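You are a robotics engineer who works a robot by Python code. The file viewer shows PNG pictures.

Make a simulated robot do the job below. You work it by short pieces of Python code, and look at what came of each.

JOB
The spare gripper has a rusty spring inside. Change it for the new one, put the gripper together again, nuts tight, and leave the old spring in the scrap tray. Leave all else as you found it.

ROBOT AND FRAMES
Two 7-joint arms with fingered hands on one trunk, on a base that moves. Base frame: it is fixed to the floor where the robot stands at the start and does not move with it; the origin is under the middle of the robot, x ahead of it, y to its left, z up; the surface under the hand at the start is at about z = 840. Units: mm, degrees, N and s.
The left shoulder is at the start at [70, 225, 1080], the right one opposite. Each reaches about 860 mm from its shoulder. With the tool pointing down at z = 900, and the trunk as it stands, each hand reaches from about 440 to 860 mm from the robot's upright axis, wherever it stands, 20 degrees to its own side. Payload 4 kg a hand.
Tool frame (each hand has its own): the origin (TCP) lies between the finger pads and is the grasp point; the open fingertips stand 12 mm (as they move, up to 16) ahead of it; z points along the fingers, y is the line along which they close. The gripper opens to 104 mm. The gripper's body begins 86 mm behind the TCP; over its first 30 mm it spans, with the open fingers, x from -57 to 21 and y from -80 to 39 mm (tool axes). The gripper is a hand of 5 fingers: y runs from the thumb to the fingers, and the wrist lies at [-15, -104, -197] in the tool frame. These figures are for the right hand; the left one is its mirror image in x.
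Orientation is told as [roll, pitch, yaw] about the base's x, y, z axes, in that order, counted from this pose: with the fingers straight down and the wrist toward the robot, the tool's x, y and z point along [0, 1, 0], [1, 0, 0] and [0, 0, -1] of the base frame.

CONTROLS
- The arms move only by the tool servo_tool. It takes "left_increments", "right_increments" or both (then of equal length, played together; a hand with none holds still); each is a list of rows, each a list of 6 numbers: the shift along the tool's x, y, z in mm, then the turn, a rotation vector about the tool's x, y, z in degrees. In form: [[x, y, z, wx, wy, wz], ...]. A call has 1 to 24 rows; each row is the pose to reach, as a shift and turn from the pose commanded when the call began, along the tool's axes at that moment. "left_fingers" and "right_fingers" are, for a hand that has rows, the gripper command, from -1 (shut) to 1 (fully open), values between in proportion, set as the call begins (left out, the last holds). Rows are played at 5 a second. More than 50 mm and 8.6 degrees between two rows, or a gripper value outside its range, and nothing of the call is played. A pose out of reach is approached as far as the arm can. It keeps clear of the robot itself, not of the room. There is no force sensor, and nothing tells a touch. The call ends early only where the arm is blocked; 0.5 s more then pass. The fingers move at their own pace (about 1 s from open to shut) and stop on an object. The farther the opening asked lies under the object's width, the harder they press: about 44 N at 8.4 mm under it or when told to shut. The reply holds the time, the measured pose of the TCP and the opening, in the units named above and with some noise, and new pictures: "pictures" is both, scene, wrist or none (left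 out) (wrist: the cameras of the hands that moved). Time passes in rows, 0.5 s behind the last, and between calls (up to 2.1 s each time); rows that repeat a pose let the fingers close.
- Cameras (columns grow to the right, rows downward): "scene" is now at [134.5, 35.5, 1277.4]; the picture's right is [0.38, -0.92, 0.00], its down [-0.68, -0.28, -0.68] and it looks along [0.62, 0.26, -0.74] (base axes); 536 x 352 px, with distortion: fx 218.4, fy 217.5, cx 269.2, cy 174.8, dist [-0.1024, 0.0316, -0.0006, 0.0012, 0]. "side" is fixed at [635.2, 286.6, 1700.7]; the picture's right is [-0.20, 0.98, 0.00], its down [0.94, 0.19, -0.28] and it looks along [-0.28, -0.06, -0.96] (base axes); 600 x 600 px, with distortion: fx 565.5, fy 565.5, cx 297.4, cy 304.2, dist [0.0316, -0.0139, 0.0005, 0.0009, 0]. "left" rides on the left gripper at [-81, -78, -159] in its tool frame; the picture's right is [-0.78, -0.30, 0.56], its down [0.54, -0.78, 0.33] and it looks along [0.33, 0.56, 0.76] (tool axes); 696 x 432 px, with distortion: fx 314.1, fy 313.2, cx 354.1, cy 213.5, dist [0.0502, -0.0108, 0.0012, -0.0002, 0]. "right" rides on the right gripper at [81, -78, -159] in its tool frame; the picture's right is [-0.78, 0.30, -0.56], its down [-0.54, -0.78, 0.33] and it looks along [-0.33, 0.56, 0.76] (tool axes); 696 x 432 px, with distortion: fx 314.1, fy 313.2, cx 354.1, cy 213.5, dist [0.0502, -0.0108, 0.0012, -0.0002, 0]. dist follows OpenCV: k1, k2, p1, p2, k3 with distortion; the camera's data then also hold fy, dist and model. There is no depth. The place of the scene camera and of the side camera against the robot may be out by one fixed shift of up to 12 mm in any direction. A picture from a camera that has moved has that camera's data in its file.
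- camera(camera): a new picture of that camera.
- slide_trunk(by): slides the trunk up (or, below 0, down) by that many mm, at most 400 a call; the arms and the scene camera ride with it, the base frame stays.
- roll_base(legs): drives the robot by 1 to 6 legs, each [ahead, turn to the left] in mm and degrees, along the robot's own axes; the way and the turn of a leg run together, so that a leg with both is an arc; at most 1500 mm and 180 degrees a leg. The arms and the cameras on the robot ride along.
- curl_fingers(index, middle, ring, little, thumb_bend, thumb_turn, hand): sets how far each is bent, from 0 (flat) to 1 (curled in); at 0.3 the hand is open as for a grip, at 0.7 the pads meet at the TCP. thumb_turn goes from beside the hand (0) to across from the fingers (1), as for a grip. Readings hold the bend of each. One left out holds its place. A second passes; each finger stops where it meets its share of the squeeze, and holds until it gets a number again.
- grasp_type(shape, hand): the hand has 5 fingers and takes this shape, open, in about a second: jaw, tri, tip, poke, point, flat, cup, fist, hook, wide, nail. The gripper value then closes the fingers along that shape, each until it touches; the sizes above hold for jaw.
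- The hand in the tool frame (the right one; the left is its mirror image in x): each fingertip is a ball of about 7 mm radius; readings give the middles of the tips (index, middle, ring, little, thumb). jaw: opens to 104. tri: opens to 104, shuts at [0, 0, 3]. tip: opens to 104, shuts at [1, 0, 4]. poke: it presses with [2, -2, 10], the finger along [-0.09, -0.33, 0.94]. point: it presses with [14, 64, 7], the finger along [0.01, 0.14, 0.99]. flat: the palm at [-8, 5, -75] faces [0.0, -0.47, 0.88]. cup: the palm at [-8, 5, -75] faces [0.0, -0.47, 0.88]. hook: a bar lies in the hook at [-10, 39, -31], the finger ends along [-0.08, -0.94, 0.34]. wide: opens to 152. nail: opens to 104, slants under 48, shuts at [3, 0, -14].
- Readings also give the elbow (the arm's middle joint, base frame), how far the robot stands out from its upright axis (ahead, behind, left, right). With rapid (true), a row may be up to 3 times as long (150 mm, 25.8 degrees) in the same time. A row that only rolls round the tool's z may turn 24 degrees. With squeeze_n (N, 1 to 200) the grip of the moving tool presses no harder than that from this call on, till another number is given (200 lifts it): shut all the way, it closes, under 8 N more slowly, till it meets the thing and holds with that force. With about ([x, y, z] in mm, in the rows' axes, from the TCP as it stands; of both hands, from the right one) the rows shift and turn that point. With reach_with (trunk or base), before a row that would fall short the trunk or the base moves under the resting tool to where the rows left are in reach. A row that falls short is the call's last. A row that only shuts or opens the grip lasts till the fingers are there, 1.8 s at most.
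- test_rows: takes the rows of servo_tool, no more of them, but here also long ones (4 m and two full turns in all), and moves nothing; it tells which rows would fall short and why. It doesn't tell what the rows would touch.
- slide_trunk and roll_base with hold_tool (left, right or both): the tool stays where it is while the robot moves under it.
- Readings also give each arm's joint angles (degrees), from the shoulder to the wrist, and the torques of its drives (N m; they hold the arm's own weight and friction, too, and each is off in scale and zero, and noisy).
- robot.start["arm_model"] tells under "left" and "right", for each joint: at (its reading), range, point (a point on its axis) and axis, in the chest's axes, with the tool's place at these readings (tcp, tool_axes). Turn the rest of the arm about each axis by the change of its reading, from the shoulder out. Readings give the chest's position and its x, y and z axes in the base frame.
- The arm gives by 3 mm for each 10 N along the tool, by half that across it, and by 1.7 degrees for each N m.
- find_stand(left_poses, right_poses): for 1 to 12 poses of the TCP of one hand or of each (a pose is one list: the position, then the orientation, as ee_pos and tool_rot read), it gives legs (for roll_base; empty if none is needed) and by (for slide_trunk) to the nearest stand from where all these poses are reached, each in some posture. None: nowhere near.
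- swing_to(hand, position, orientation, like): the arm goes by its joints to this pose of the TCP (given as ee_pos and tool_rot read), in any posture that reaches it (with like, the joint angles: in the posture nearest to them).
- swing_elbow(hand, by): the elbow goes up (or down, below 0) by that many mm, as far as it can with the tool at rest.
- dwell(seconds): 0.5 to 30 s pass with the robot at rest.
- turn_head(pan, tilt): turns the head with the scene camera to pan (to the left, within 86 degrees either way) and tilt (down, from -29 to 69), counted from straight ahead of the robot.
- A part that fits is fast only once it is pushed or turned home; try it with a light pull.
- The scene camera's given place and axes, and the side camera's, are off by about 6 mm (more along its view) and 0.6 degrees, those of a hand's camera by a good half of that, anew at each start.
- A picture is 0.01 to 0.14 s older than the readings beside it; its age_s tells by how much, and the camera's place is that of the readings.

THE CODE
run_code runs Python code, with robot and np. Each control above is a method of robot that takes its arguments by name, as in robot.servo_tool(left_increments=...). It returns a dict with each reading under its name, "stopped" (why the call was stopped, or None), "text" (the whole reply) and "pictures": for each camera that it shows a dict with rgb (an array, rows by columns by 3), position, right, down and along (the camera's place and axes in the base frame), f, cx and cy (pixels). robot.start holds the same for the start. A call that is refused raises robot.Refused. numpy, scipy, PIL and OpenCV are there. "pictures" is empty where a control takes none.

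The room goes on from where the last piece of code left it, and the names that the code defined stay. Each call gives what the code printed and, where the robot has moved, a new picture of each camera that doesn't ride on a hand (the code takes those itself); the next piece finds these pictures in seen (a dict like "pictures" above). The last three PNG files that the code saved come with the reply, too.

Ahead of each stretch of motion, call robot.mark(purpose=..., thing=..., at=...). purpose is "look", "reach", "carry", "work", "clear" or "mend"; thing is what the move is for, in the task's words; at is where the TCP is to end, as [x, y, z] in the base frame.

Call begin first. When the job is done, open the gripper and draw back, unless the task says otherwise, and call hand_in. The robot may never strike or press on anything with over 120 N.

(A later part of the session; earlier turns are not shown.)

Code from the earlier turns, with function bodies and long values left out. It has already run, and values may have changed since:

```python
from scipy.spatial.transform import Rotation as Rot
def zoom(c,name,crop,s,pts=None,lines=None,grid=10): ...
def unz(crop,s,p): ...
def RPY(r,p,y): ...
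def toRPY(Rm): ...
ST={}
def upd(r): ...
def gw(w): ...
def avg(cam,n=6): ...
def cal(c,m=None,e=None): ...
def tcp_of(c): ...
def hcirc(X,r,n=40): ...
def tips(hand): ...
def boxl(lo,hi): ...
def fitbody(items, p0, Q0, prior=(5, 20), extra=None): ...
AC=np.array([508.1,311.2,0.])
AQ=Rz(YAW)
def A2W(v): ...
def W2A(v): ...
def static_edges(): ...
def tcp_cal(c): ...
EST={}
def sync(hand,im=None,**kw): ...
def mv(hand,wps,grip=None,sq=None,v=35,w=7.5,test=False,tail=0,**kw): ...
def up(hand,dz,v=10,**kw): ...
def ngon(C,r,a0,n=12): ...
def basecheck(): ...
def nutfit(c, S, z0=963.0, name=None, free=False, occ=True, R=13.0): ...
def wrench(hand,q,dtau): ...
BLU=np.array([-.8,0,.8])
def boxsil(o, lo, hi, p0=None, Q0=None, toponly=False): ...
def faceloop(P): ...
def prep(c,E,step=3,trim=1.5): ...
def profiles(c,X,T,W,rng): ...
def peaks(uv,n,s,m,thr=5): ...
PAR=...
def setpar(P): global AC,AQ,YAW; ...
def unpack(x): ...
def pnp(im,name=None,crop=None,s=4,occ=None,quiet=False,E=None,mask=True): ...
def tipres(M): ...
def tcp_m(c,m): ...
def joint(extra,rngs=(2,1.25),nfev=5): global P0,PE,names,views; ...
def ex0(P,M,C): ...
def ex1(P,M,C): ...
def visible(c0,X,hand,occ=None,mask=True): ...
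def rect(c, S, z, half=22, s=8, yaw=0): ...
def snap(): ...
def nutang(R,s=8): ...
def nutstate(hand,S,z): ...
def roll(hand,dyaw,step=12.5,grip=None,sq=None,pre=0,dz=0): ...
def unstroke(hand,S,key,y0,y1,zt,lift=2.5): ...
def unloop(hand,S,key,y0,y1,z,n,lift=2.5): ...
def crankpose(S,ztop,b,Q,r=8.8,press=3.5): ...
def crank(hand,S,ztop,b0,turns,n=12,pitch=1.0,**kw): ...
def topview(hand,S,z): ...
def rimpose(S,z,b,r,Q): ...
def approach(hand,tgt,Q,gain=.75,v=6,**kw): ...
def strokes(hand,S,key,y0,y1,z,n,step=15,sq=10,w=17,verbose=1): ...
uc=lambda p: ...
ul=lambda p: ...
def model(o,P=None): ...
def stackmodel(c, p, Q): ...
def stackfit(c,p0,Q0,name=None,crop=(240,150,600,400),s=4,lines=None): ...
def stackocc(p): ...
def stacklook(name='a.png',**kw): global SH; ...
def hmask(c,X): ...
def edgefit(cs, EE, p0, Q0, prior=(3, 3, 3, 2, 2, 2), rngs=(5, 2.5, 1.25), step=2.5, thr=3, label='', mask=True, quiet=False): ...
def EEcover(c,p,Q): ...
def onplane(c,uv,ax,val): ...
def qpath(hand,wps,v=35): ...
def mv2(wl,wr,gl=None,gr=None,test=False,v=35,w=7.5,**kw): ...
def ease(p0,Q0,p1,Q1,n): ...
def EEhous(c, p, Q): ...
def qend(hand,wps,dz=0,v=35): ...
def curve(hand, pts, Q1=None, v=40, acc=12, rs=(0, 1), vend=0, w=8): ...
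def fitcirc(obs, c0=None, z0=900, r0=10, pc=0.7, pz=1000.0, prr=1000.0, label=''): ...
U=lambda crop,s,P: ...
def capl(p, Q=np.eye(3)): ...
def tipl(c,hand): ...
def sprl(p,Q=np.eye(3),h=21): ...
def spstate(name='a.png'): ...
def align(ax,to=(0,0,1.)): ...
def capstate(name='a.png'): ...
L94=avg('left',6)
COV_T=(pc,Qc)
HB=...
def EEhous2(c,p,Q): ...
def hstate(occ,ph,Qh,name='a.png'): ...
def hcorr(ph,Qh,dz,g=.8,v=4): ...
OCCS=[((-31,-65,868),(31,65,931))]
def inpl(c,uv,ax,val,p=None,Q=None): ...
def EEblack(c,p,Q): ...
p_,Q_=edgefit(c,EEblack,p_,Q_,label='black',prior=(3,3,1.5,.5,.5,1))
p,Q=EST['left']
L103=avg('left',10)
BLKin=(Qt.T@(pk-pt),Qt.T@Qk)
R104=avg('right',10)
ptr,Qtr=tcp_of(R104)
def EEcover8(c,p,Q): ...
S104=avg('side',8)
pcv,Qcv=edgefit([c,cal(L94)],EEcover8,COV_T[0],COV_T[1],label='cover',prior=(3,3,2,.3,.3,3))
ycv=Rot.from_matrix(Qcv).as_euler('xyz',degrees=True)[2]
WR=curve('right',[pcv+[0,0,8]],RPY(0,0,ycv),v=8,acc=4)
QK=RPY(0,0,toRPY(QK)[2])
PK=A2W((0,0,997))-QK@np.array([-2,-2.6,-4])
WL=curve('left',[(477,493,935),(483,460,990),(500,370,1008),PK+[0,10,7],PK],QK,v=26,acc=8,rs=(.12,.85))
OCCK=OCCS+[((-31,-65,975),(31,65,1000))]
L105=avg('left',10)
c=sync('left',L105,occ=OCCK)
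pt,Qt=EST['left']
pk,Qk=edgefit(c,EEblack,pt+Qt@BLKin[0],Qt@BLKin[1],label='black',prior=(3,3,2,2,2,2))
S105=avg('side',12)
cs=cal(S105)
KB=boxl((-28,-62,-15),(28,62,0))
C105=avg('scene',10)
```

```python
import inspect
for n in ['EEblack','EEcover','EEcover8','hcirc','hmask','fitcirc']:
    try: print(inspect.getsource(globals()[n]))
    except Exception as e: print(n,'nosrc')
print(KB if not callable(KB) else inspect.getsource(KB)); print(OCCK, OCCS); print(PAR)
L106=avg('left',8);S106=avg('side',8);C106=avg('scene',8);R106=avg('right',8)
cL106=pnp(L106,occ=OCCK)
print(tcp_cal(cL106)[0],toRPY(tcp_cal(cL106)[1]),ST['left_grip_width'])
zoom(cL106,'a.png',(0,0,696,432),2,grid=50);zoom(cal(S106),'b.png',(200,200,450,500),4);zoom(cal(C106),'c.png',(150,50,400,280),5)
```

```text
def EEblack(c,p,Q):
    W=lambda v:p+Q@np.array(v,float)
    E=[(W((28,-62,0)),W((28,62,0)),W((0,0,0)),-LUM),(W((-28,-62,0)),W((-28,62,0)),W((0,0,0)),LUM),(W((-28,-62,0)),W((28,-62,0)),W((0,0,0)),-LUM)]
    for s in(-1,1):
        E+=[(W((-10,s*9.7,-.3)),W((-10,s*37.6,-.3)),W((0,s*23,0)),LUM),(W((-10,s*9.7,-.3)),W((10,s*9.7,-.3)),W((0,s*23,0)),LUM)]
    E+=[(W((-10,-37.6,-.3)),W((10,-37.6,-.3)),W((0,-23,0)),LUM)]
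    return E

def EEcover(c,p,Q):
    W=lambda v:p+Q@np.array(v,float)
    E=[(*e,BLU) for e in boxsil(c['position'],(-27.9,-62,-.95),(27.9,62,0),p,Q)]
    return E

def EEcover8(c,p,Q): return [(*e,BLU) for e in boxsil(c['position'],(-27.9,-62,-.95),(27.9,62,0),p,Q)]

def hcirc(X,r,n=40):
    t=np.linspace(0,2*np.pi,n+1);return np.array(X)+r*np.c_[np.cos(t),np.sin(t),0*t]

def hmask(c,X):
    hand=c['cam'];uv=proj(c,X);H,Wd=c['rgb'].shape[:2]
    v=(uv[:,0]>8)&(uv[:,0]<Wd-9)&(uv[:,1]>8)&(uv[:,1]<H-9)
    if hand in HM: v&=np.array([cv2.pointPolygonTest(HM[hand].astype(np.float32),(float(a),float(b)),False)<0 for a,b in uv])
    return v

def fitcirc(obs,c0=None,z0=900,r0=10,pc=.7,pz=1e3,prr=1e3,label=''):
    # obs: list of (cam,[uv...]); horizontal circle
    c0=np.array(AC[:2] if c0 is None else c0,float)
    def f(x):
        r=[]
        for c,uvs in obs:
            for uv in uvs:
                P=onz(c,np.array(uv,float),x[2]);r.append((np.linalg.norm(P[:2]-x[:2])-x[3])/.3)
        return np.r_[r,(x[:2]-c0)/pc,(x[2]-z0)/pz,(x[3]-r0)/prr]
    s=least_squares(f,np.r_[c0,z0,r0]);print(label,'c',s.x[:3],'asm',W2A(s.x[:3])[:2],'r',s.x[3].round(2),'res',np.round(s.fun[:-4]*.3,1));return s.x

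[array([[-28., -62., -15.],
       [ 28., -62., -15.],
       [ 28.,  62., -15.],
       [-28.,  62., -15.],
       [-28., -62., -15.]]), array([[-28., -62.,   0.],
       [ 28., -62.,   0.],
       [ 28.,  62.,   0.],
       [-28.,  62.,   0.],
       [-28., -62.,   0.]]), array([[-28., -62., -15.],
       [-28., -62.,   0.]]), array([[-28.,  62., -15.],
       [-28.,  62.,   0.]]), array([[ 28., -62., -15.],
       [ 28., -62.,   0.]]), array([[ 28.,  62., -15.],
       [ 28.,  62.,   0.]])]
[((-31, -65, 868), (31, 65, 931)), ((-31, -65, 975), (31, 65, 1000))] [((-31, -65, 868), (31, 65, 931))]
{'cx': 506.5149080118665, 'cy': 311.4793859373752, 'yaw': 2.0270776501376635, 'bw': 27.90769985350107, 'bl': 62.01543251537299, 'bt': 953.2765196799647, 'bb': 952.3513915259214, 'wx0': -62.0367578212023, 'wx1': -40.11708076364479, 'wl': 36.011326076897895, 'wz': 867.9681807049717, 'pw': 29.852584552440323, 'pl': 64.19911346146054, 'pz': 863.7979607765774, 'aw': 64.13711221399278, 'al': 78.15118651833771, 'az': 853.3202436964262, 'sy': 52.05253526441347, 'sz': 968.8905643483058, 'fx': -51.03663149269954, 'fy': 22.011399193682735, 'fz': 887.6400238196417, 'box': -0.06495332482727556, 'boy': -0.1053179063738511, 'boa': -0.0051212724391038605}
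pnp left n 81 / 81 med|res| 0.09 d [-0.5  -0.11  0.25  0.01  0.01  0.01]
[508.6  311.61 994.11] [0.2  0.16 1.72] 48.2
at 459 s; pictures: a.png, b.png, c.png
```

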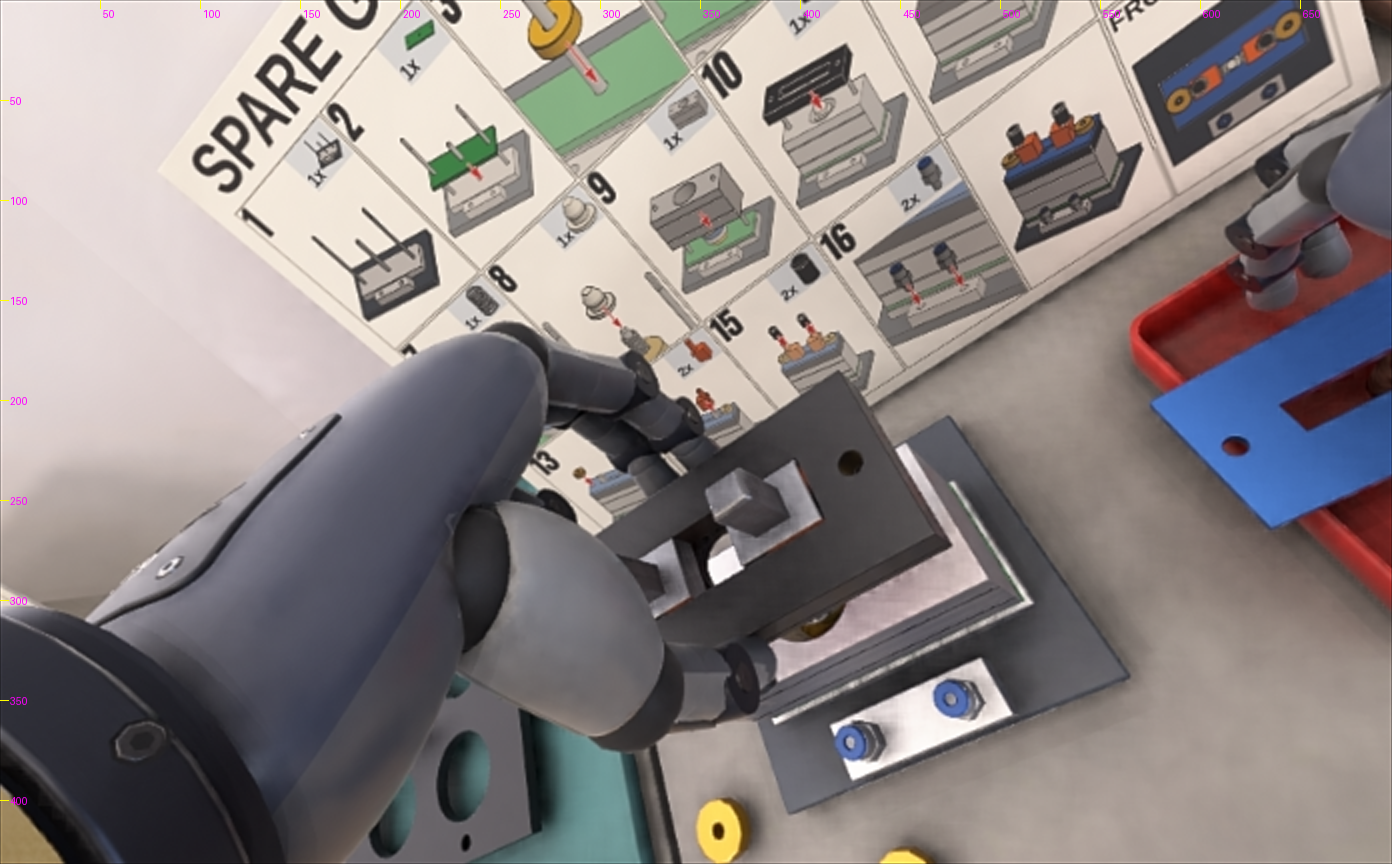

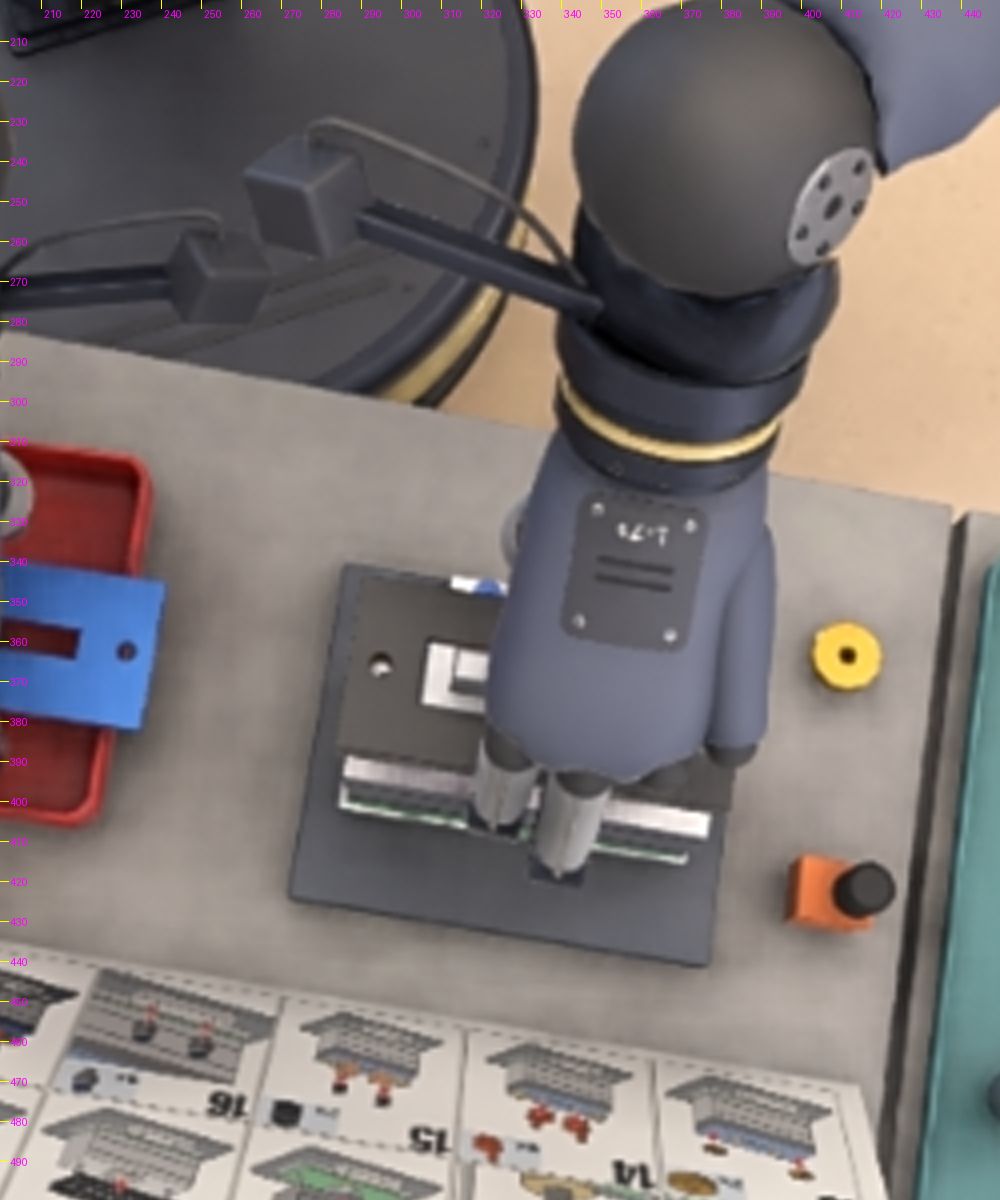

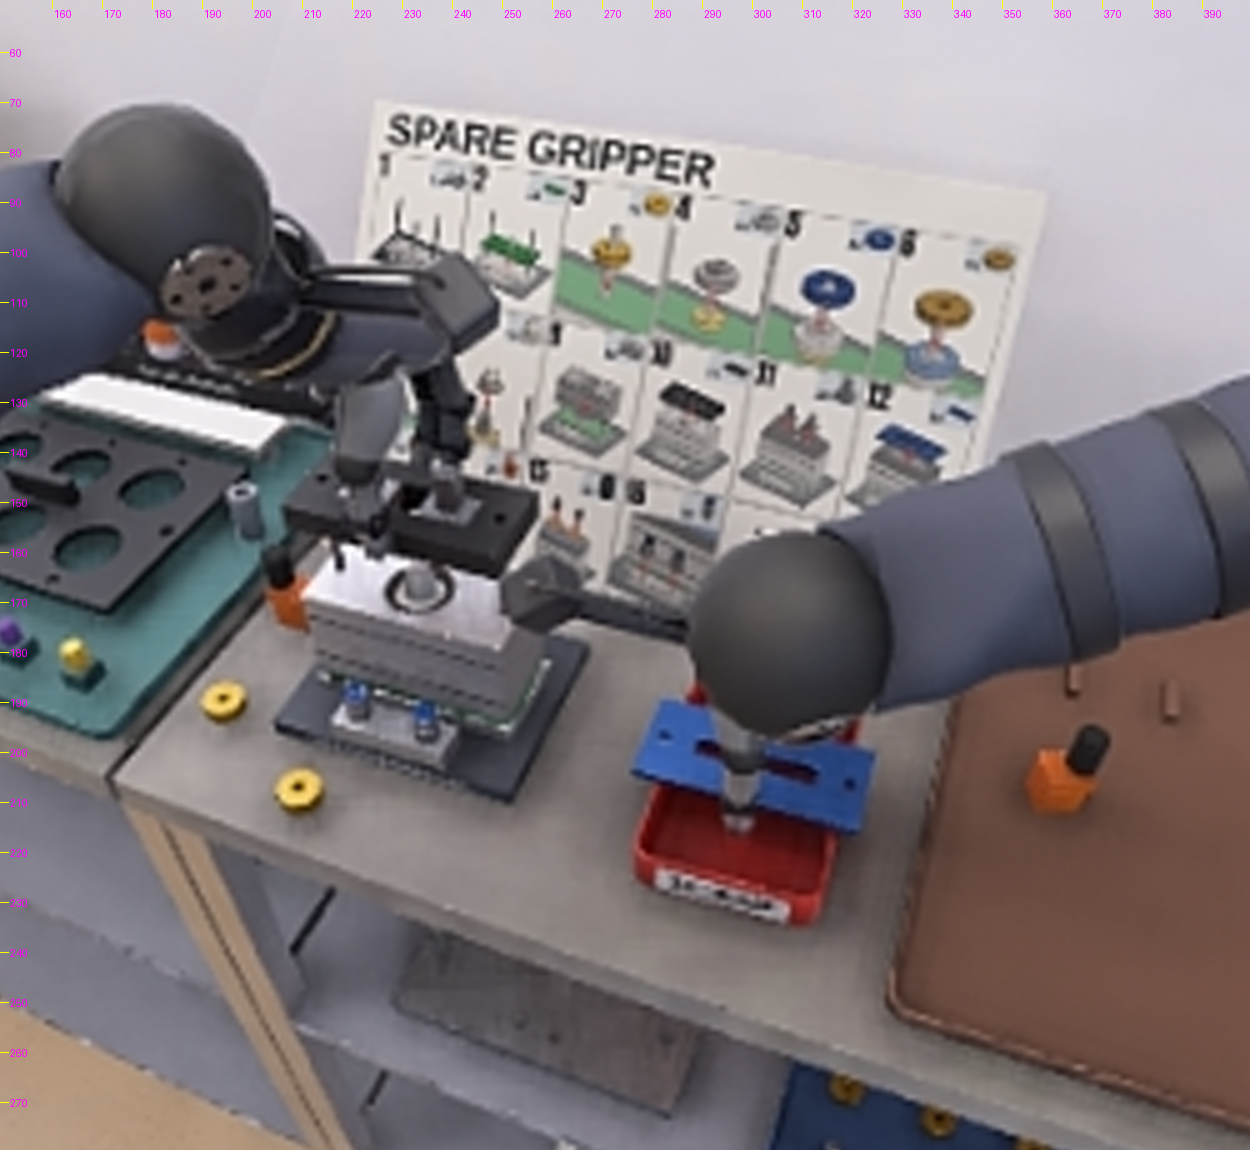

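```python
zoom(cL106,'a.png',(290,170,490,350),7);zoom(cal(S106),'b.png',(270,330,390,420),11);zoom(cal(R106),'c.png',(0,0,696,432),2,grid=50)
```

```text
at 459 s; pictures: a.png, b.png, c.png
```

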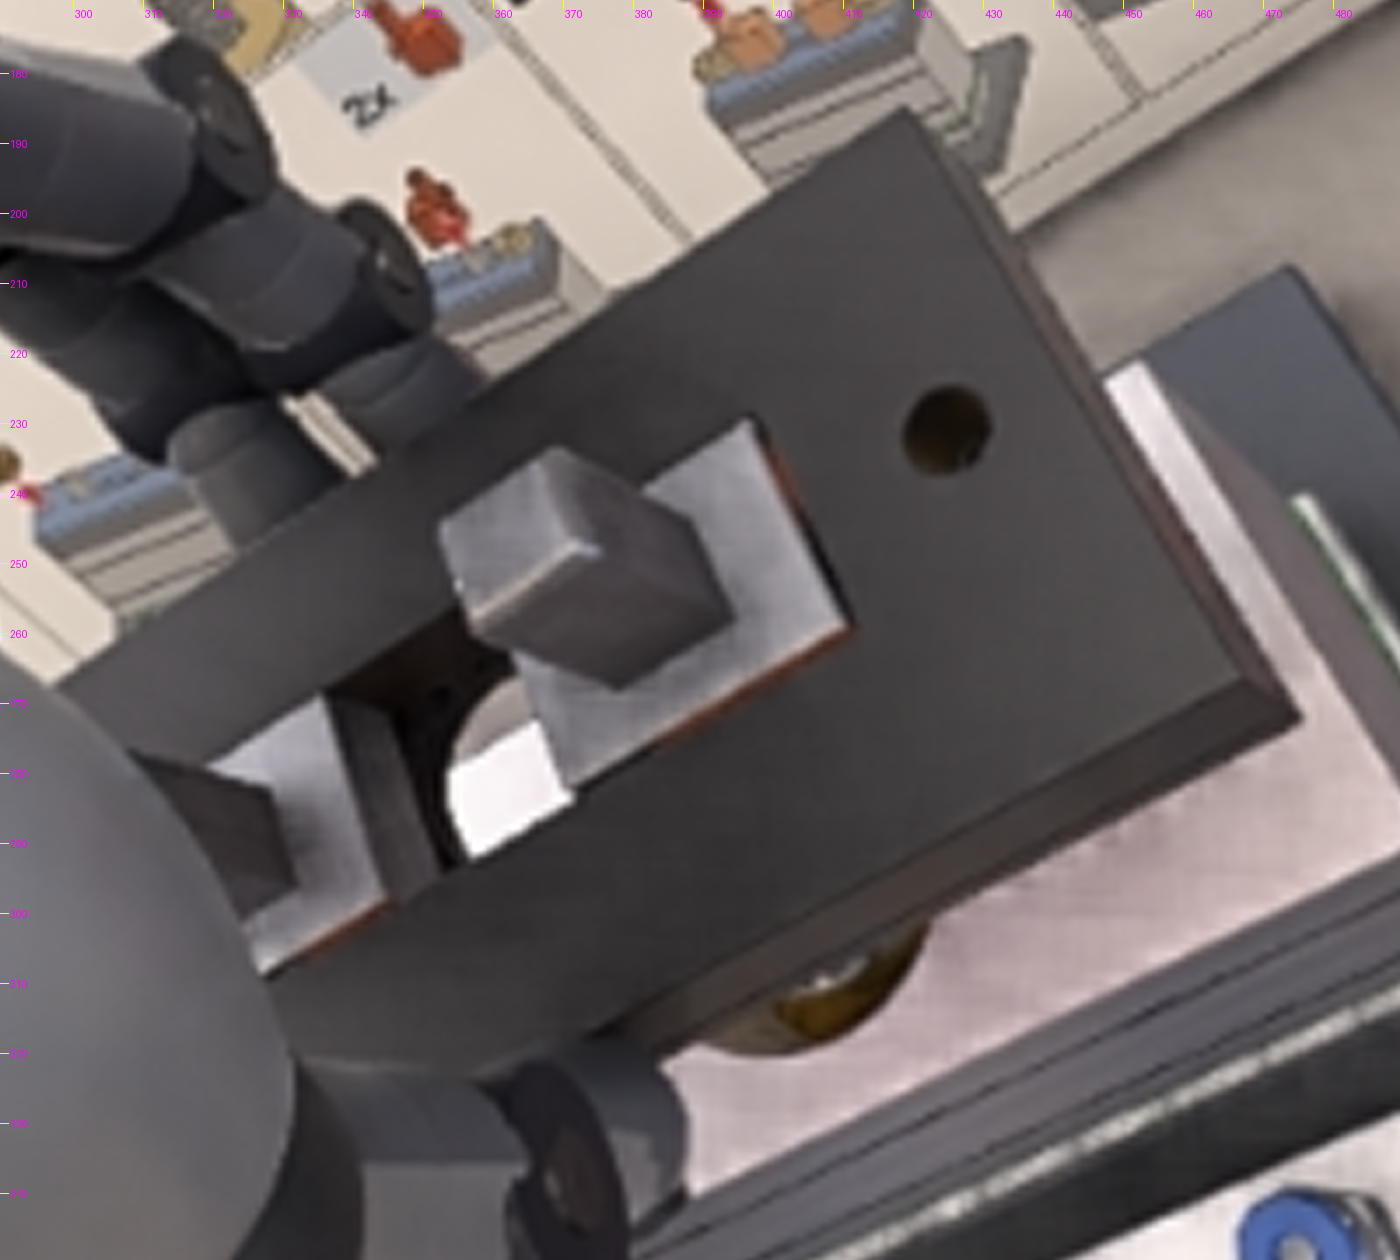

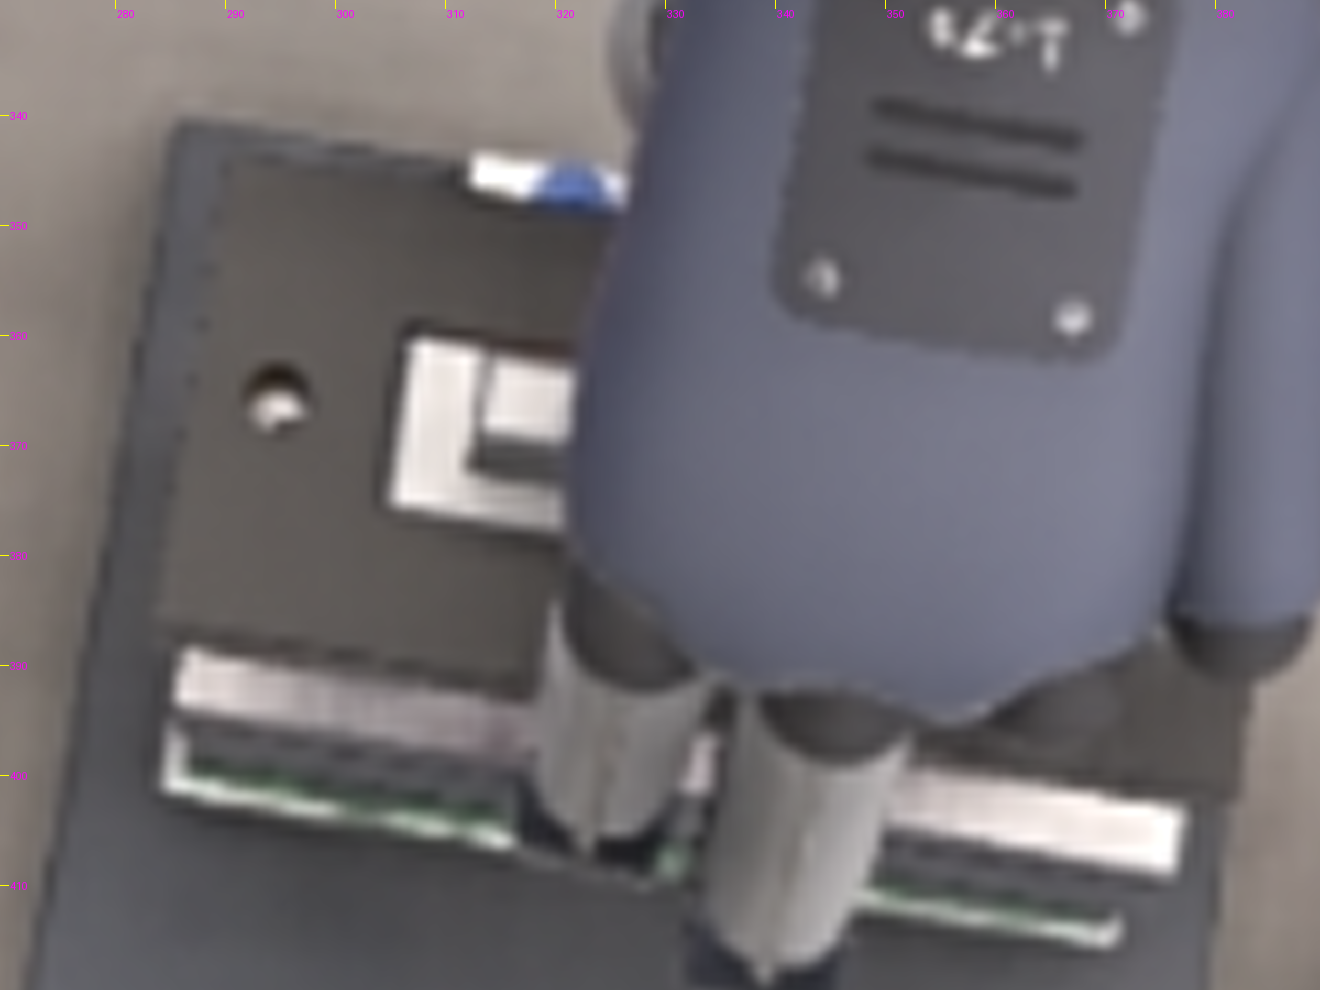

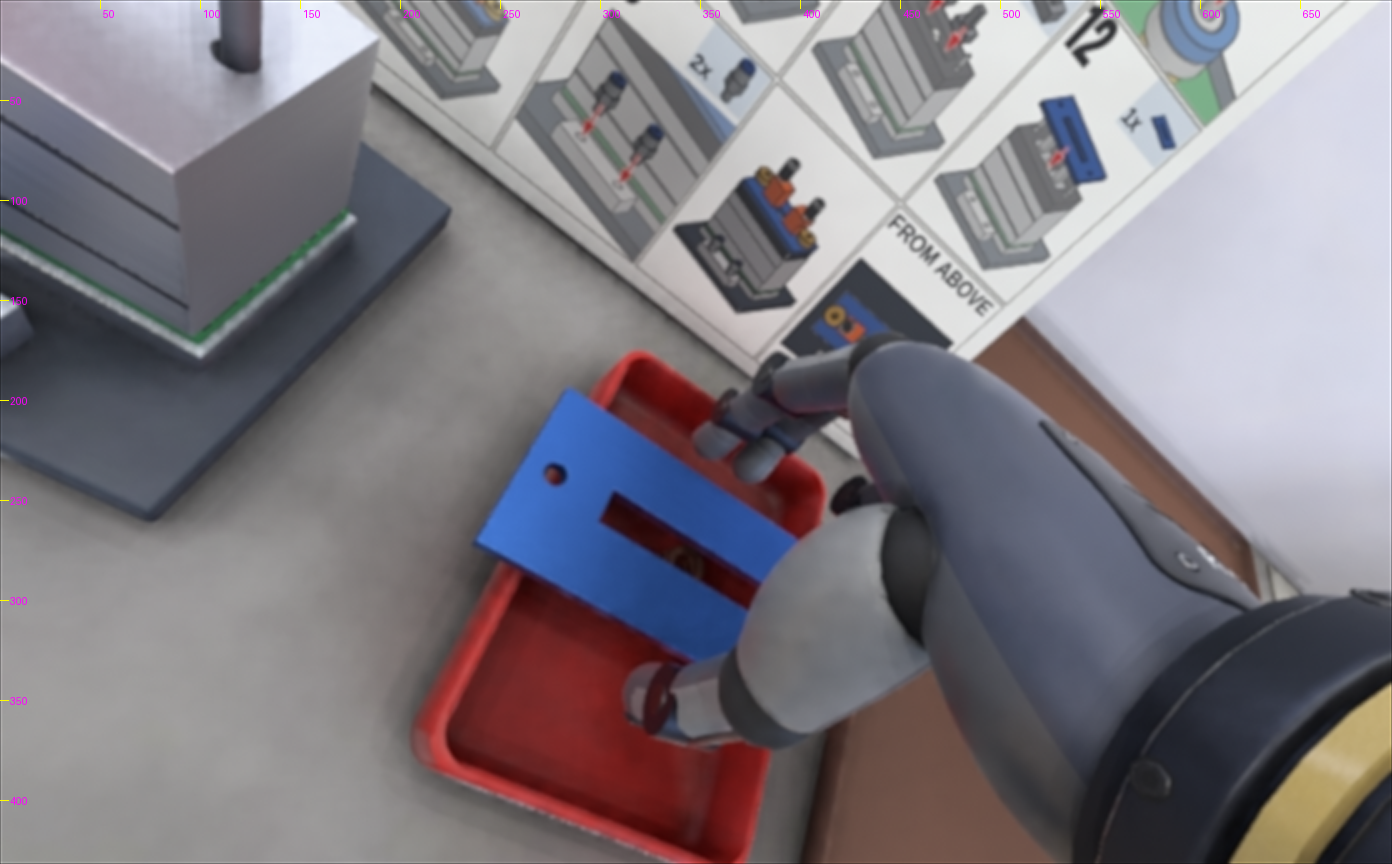

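```python
cS106=pnp(S106,occ=OCCK+[((-130,-25,900),(50,90,1200))],mask=False)
crL=(290,170,490,350);crS=(270,330,390,420)
uL=lambda p:unz(crL,7,p);uS=lambda p:unz(crS,11,p)
def plate_items(cS):
    return [(cL106,'p',(28,-62,0),uL((907,107)),.4),(cL106,'p',(-28,-62,0),uL((1243,678)),.4),(cL106,'p',(0,-52,0),uL((947,431)),.3),
    (cL106,'l',[(28,-62,0),(28,62,0)],uL((52,688)),.3),(cL106,'l',[(28,-62,0),(28,62,0)],uL((610,297)),.3),
    (cL106,'l',[(-28,-62,0),(-28,62,0)],uL((640,1008)),.6),
    (cL106,'l',[(-28,-62,0),(-28,-62,-20)],uL((1303,717)),.4),
    (cS,'p',(0,-52,0),uS((277,399)),.3),(cS,'p',(-28,-62,0),uS((225,158)),.5),
    (cS,'l',[(-28,62,0),(28,62,0)],uS((1250,690)),.3),(cS,'l',[(-28,62,0),(28,62,0)],uS((1238,780)),.3),
    (cS,'l',[(-28,-62,0),(-28,62,0)],uS((520,195)),.3),(cS,'l',[(-28,-62,0),(28,-62,0)],uS((178,480)),.5)]
for cS in (cal(S106),cS106):
    pk,Qk=fitbody(plate_items(cS),A2W((0,-2,998)),AQ,prior=(5,3));print(W2A(pk),Rot.from_matrix(AQ.T@Qk).as_euler('xyz',degrees=True))
P=onplane(cL106,uL((1303,717)),pk+Qk@[-28,0,0],Qk[:,0]) if False else None
Ls=[pk+l@Qk.T for l in KB]+[pk+hcirc((0,s*52,0),3.7)@Qk.T for s in(-1,1)]
zoom(cL106,'a.png',crL,7,lines=Ls);zoom(cS106,'b.png',crS,11,lines=Ls+[A2W(l+[0,0,930.2])-[0,0,AC[2]] for l in KB[1:2]]);zoom(cal(C106),'c.png',(195,130,275,190),14,lines=Ls+[A2W(l+[0,0,930.2]) for l in KB[1:2]])
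print(AC)
```

```text
pnp side n 54 / 54 med|res| 0.11 d [-0.11  0.   -0.24 -0.    0.   -0.  ]
res [-1.4 -1.6 -0.2 -0.1  0.1 -0.1 -0.9  2.5  0.4 -0.1 -0.9  0.3  0.4 -1.4  0.1  0.6 -0.7 -1.1] sd [0.23 0.11 0.47 0.4  0.53 0.2 ]
[ -0.06  -1.44 994.96] [-0.44 -0.58  0.02]
res [-1.4 -1.6 -0.2 -0.1  0.1 -0.1 -0.8  2.5  0.4 -0.2 -1.1  0.3  0.3 -1.4  0.1  0.7 -0.7 -1.2] sd [0.23 0.11 0.47 0.4  0.53 0.2 ]
[ -0.12  -1.47 995.09] [-0.46 -0.5   0.02]
[506.51 311.48   0.  ]
at 459 s; pictures: a.png, b.png, c.png
```

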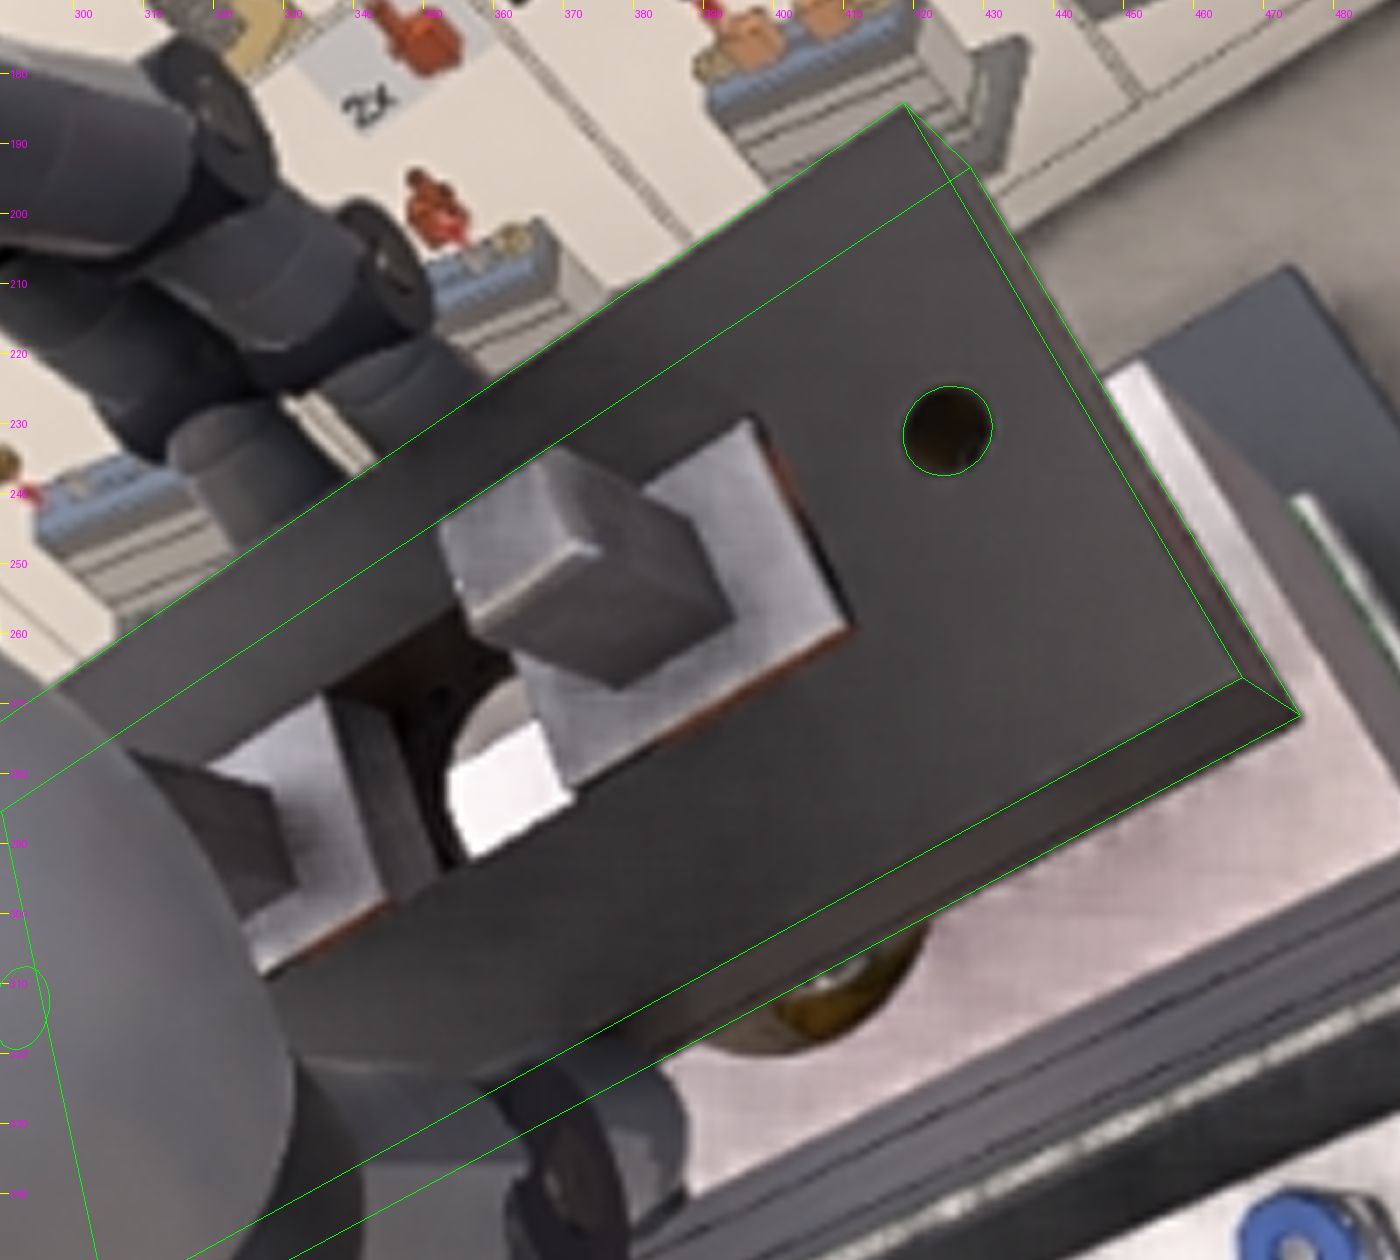

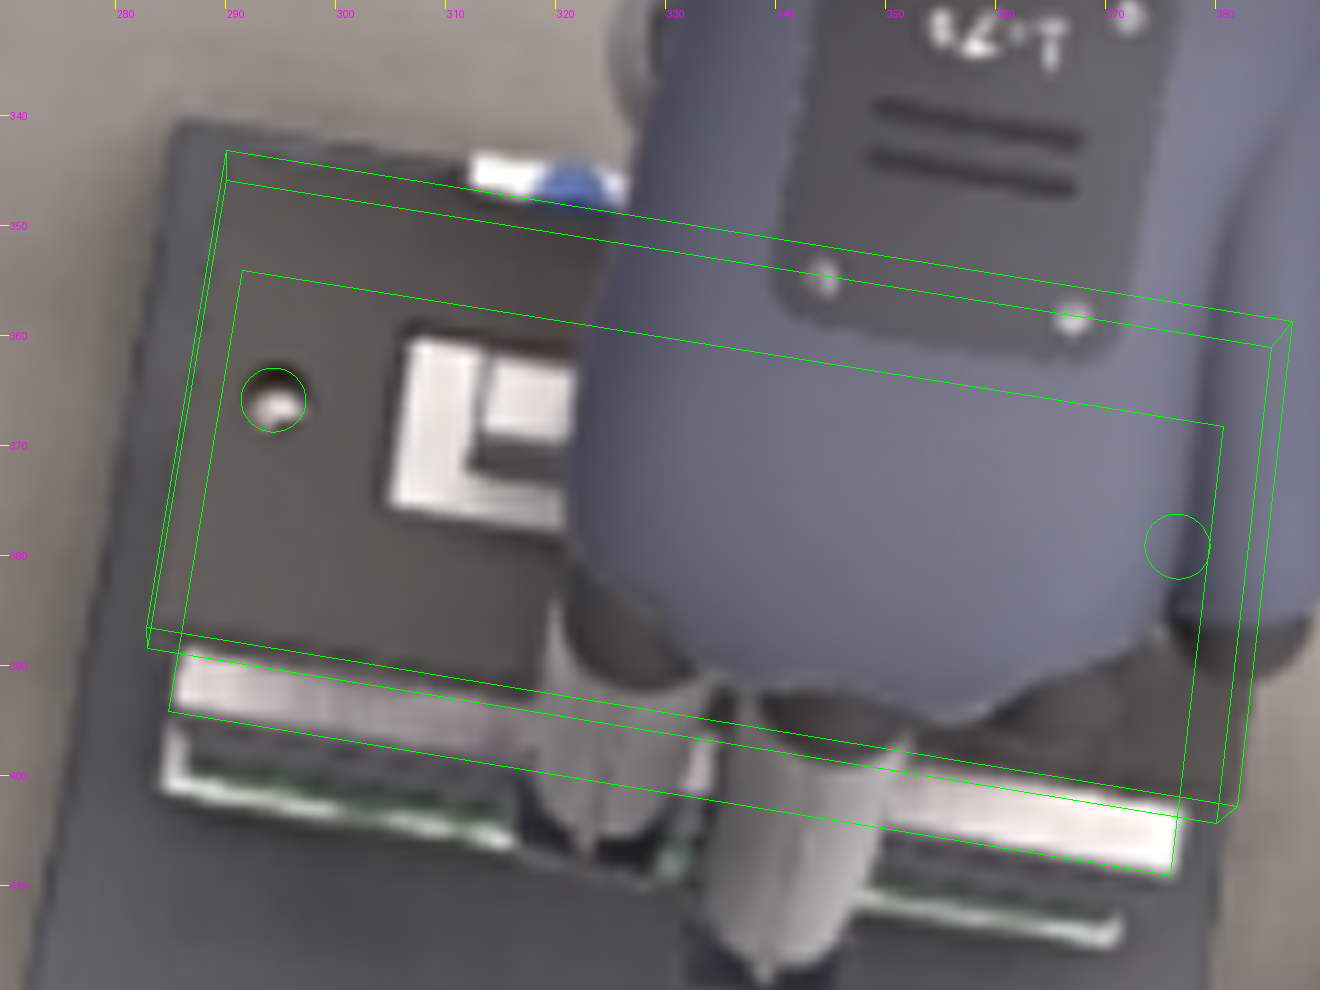

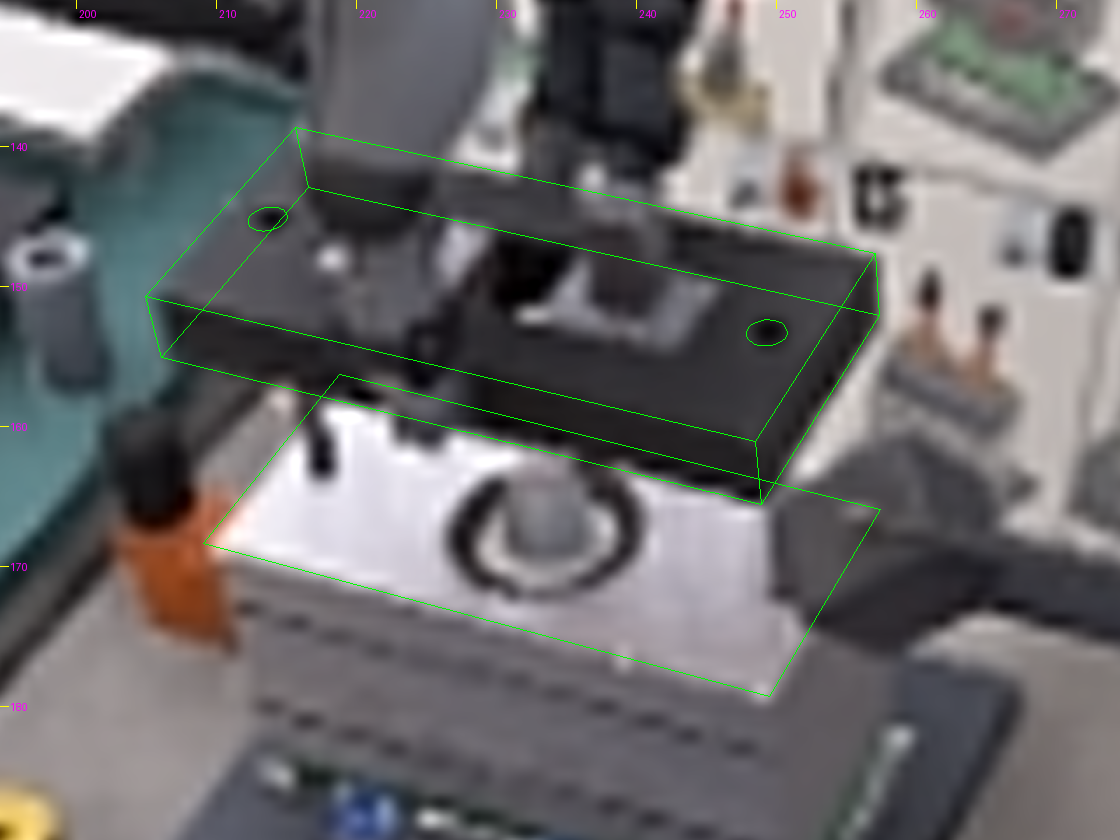

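```python
pt,Qt=tcp_cal(cL106);EST['left']=(pt,Qt)
BLKin=(Qt.T@(pk-pt),Qt.T@Qk)
def body_to_tcp(IN,p,Q):
    Qt=Q@IN[1].T;return p-Qt@IN[0],Qt
def body_of(hand,IN):
    p,Q=EST[hand];return p+Q@IN[0],Q@IN[1]
def bstate(hand,IN,label=''):
    p,Q=body_of(hand,IN);print(label,'asm',W2A(p),'rot',Rot.from_matrix(AQ.T@Q).as_euler('xyz',degrees=True));return p,Q
pS,QS=body_to_tcp(BLKin,A2W((0,0,945.5)),AQ)
robot.mark(purpose='carry',thing='black plate with slides onto the studs',at=[float(v) for v in pS])
p1,Q1=body_to_tcp(BLKin,A2W((0,0,987)),AQ)
mv('left',[(p1,Q1,4)])
L107=avg('left',6);cL107=sync('left',L107,occ=OCCK);pk,Qk=bstate('left',BLKin)
Ls=[pk+l@Qk.T for l in KB]+[pk+hcirc((0,s*52,0),3.7)@Qk.T for s in(-1,1)]
S107=avg('side',6)
zoom(cL107,'a.png',crL,6,lines=Ls);zoom(cal(S107),'b.png',crS,11,lines=Ls)
```

```text
left est [508.66 313.09 986.01] [0.65 0.66 1.71] meas-est [ 2.35 -0.24 -1.33] [ 0.06 -0.33  0.  ] w 48.2 t 459.8
pnp left n 79 / 81 med|res| 0.07 d [-2.02 -0.14 -0.06  0.    0.04  0.02]
  sync left [509.67 311.99 984.85] [0.71 0.37 1.73] asm [  3.17   0.4  984.85]
 asm [  0.96  -1.14 985.83] rot [ 0.06 -0.29  0.02]
at 460 s; pictures: scene, side, a.png, b.png
```

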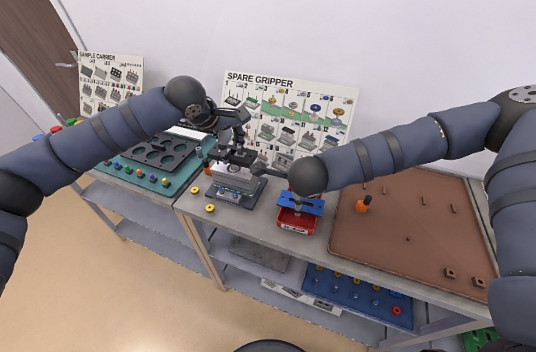

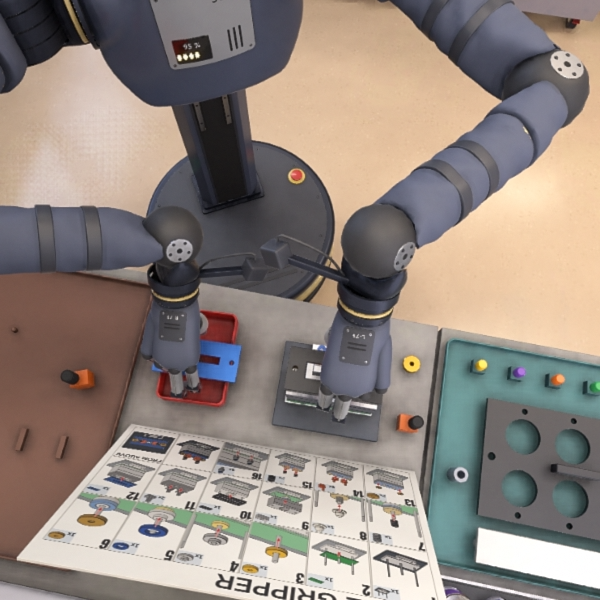

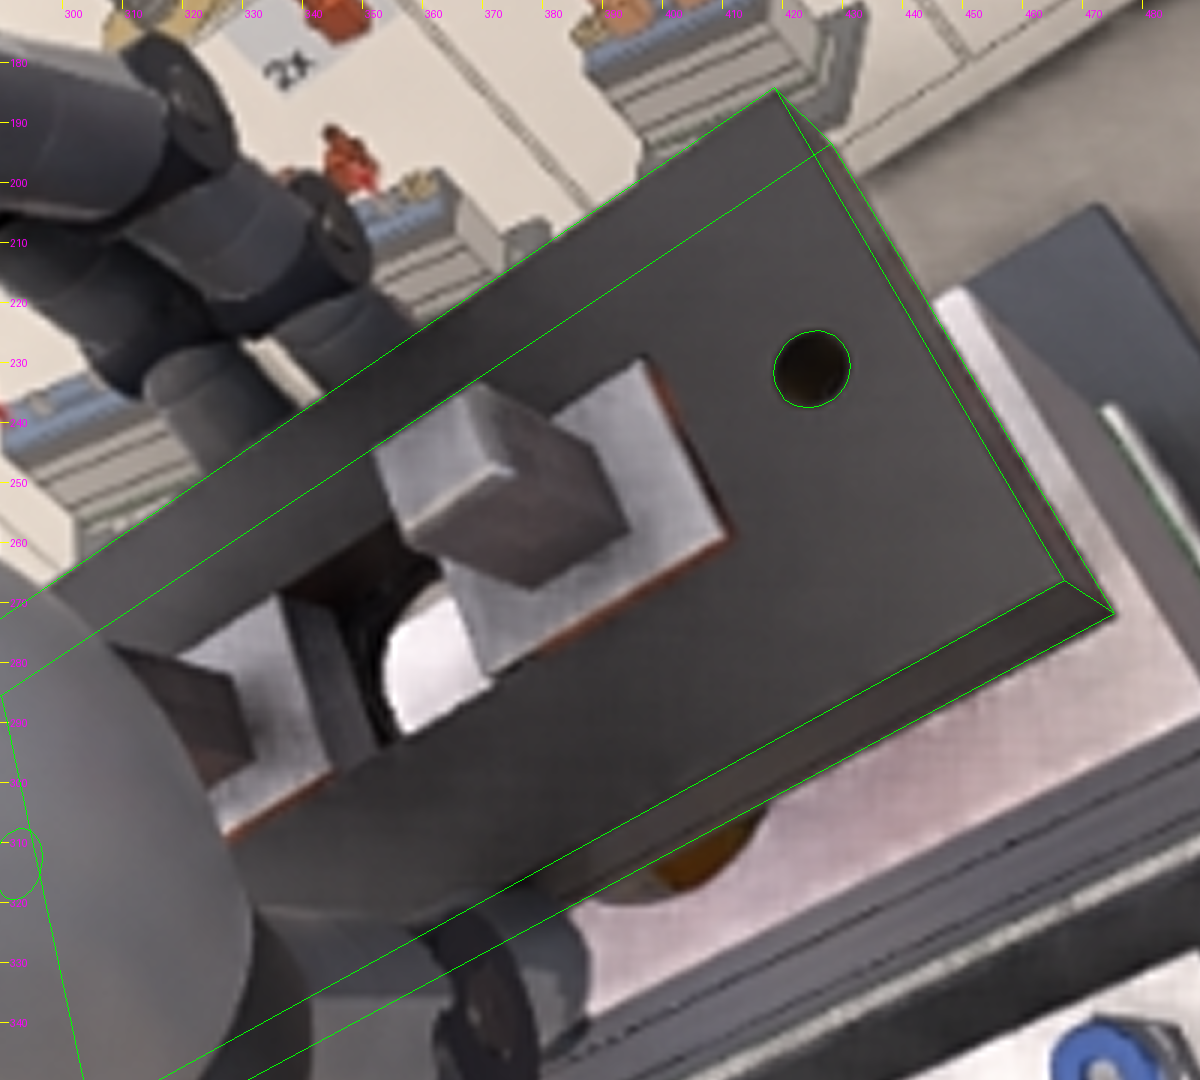

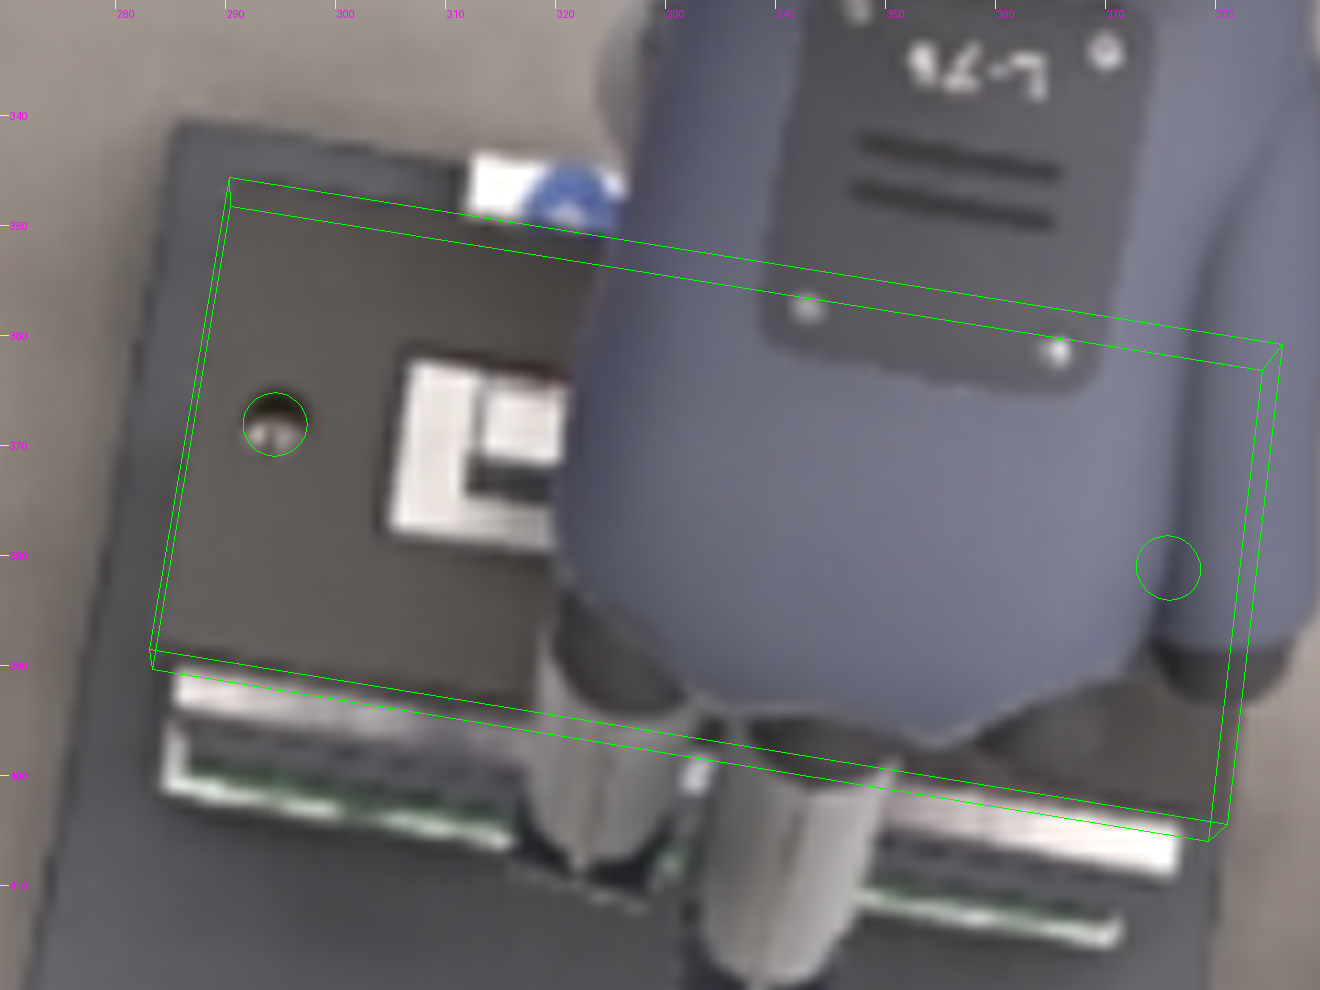

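```python
p,Q=EST['left'];d=AQ@np.array([-.95,1.05,0])
mv('left',[(p+d,Q,4),(p+d+[0,0,-2],Q,4),(p+d+[0,0,-8],Q,3)])
L108=avg('left',6);cL108=sync('left',L108,occ=OCCK);pk,Qk=bstate('left',BLKin)
Ls=[pk+l@Qk.T for l in KB]+[pk+hcirc((0,s*52,0),3.7)@Qk.T for s in(-1,1)]
S108=avg('side',6)
zoom(cL108,'a.png',crL,6,lines=Ls);zoom(cal(S108),'b.png',crS,11,lines=Ls)
```

```text
left est [508.68 313.01 976.85] [0.71 0.37 1.73] meas-est [0.04 1.93 0.95] [-0.    0.   -0.04] w 48.1 t 460.9
pnp left n 78 / 80 med|res| 0.06 d [-0.01 -0.66  0.24 -0.    0.    0.  ]
  sync left [508.42 314.21 977.24] [0.71 0.37 1.69] asm [  2.     2.66 977.24]
 asm [ -0.2    1.13 978.22] rot [ 0.06 -0.29 -0.02]
at 461 s; pictures: scene, side, a.png, b.png
```

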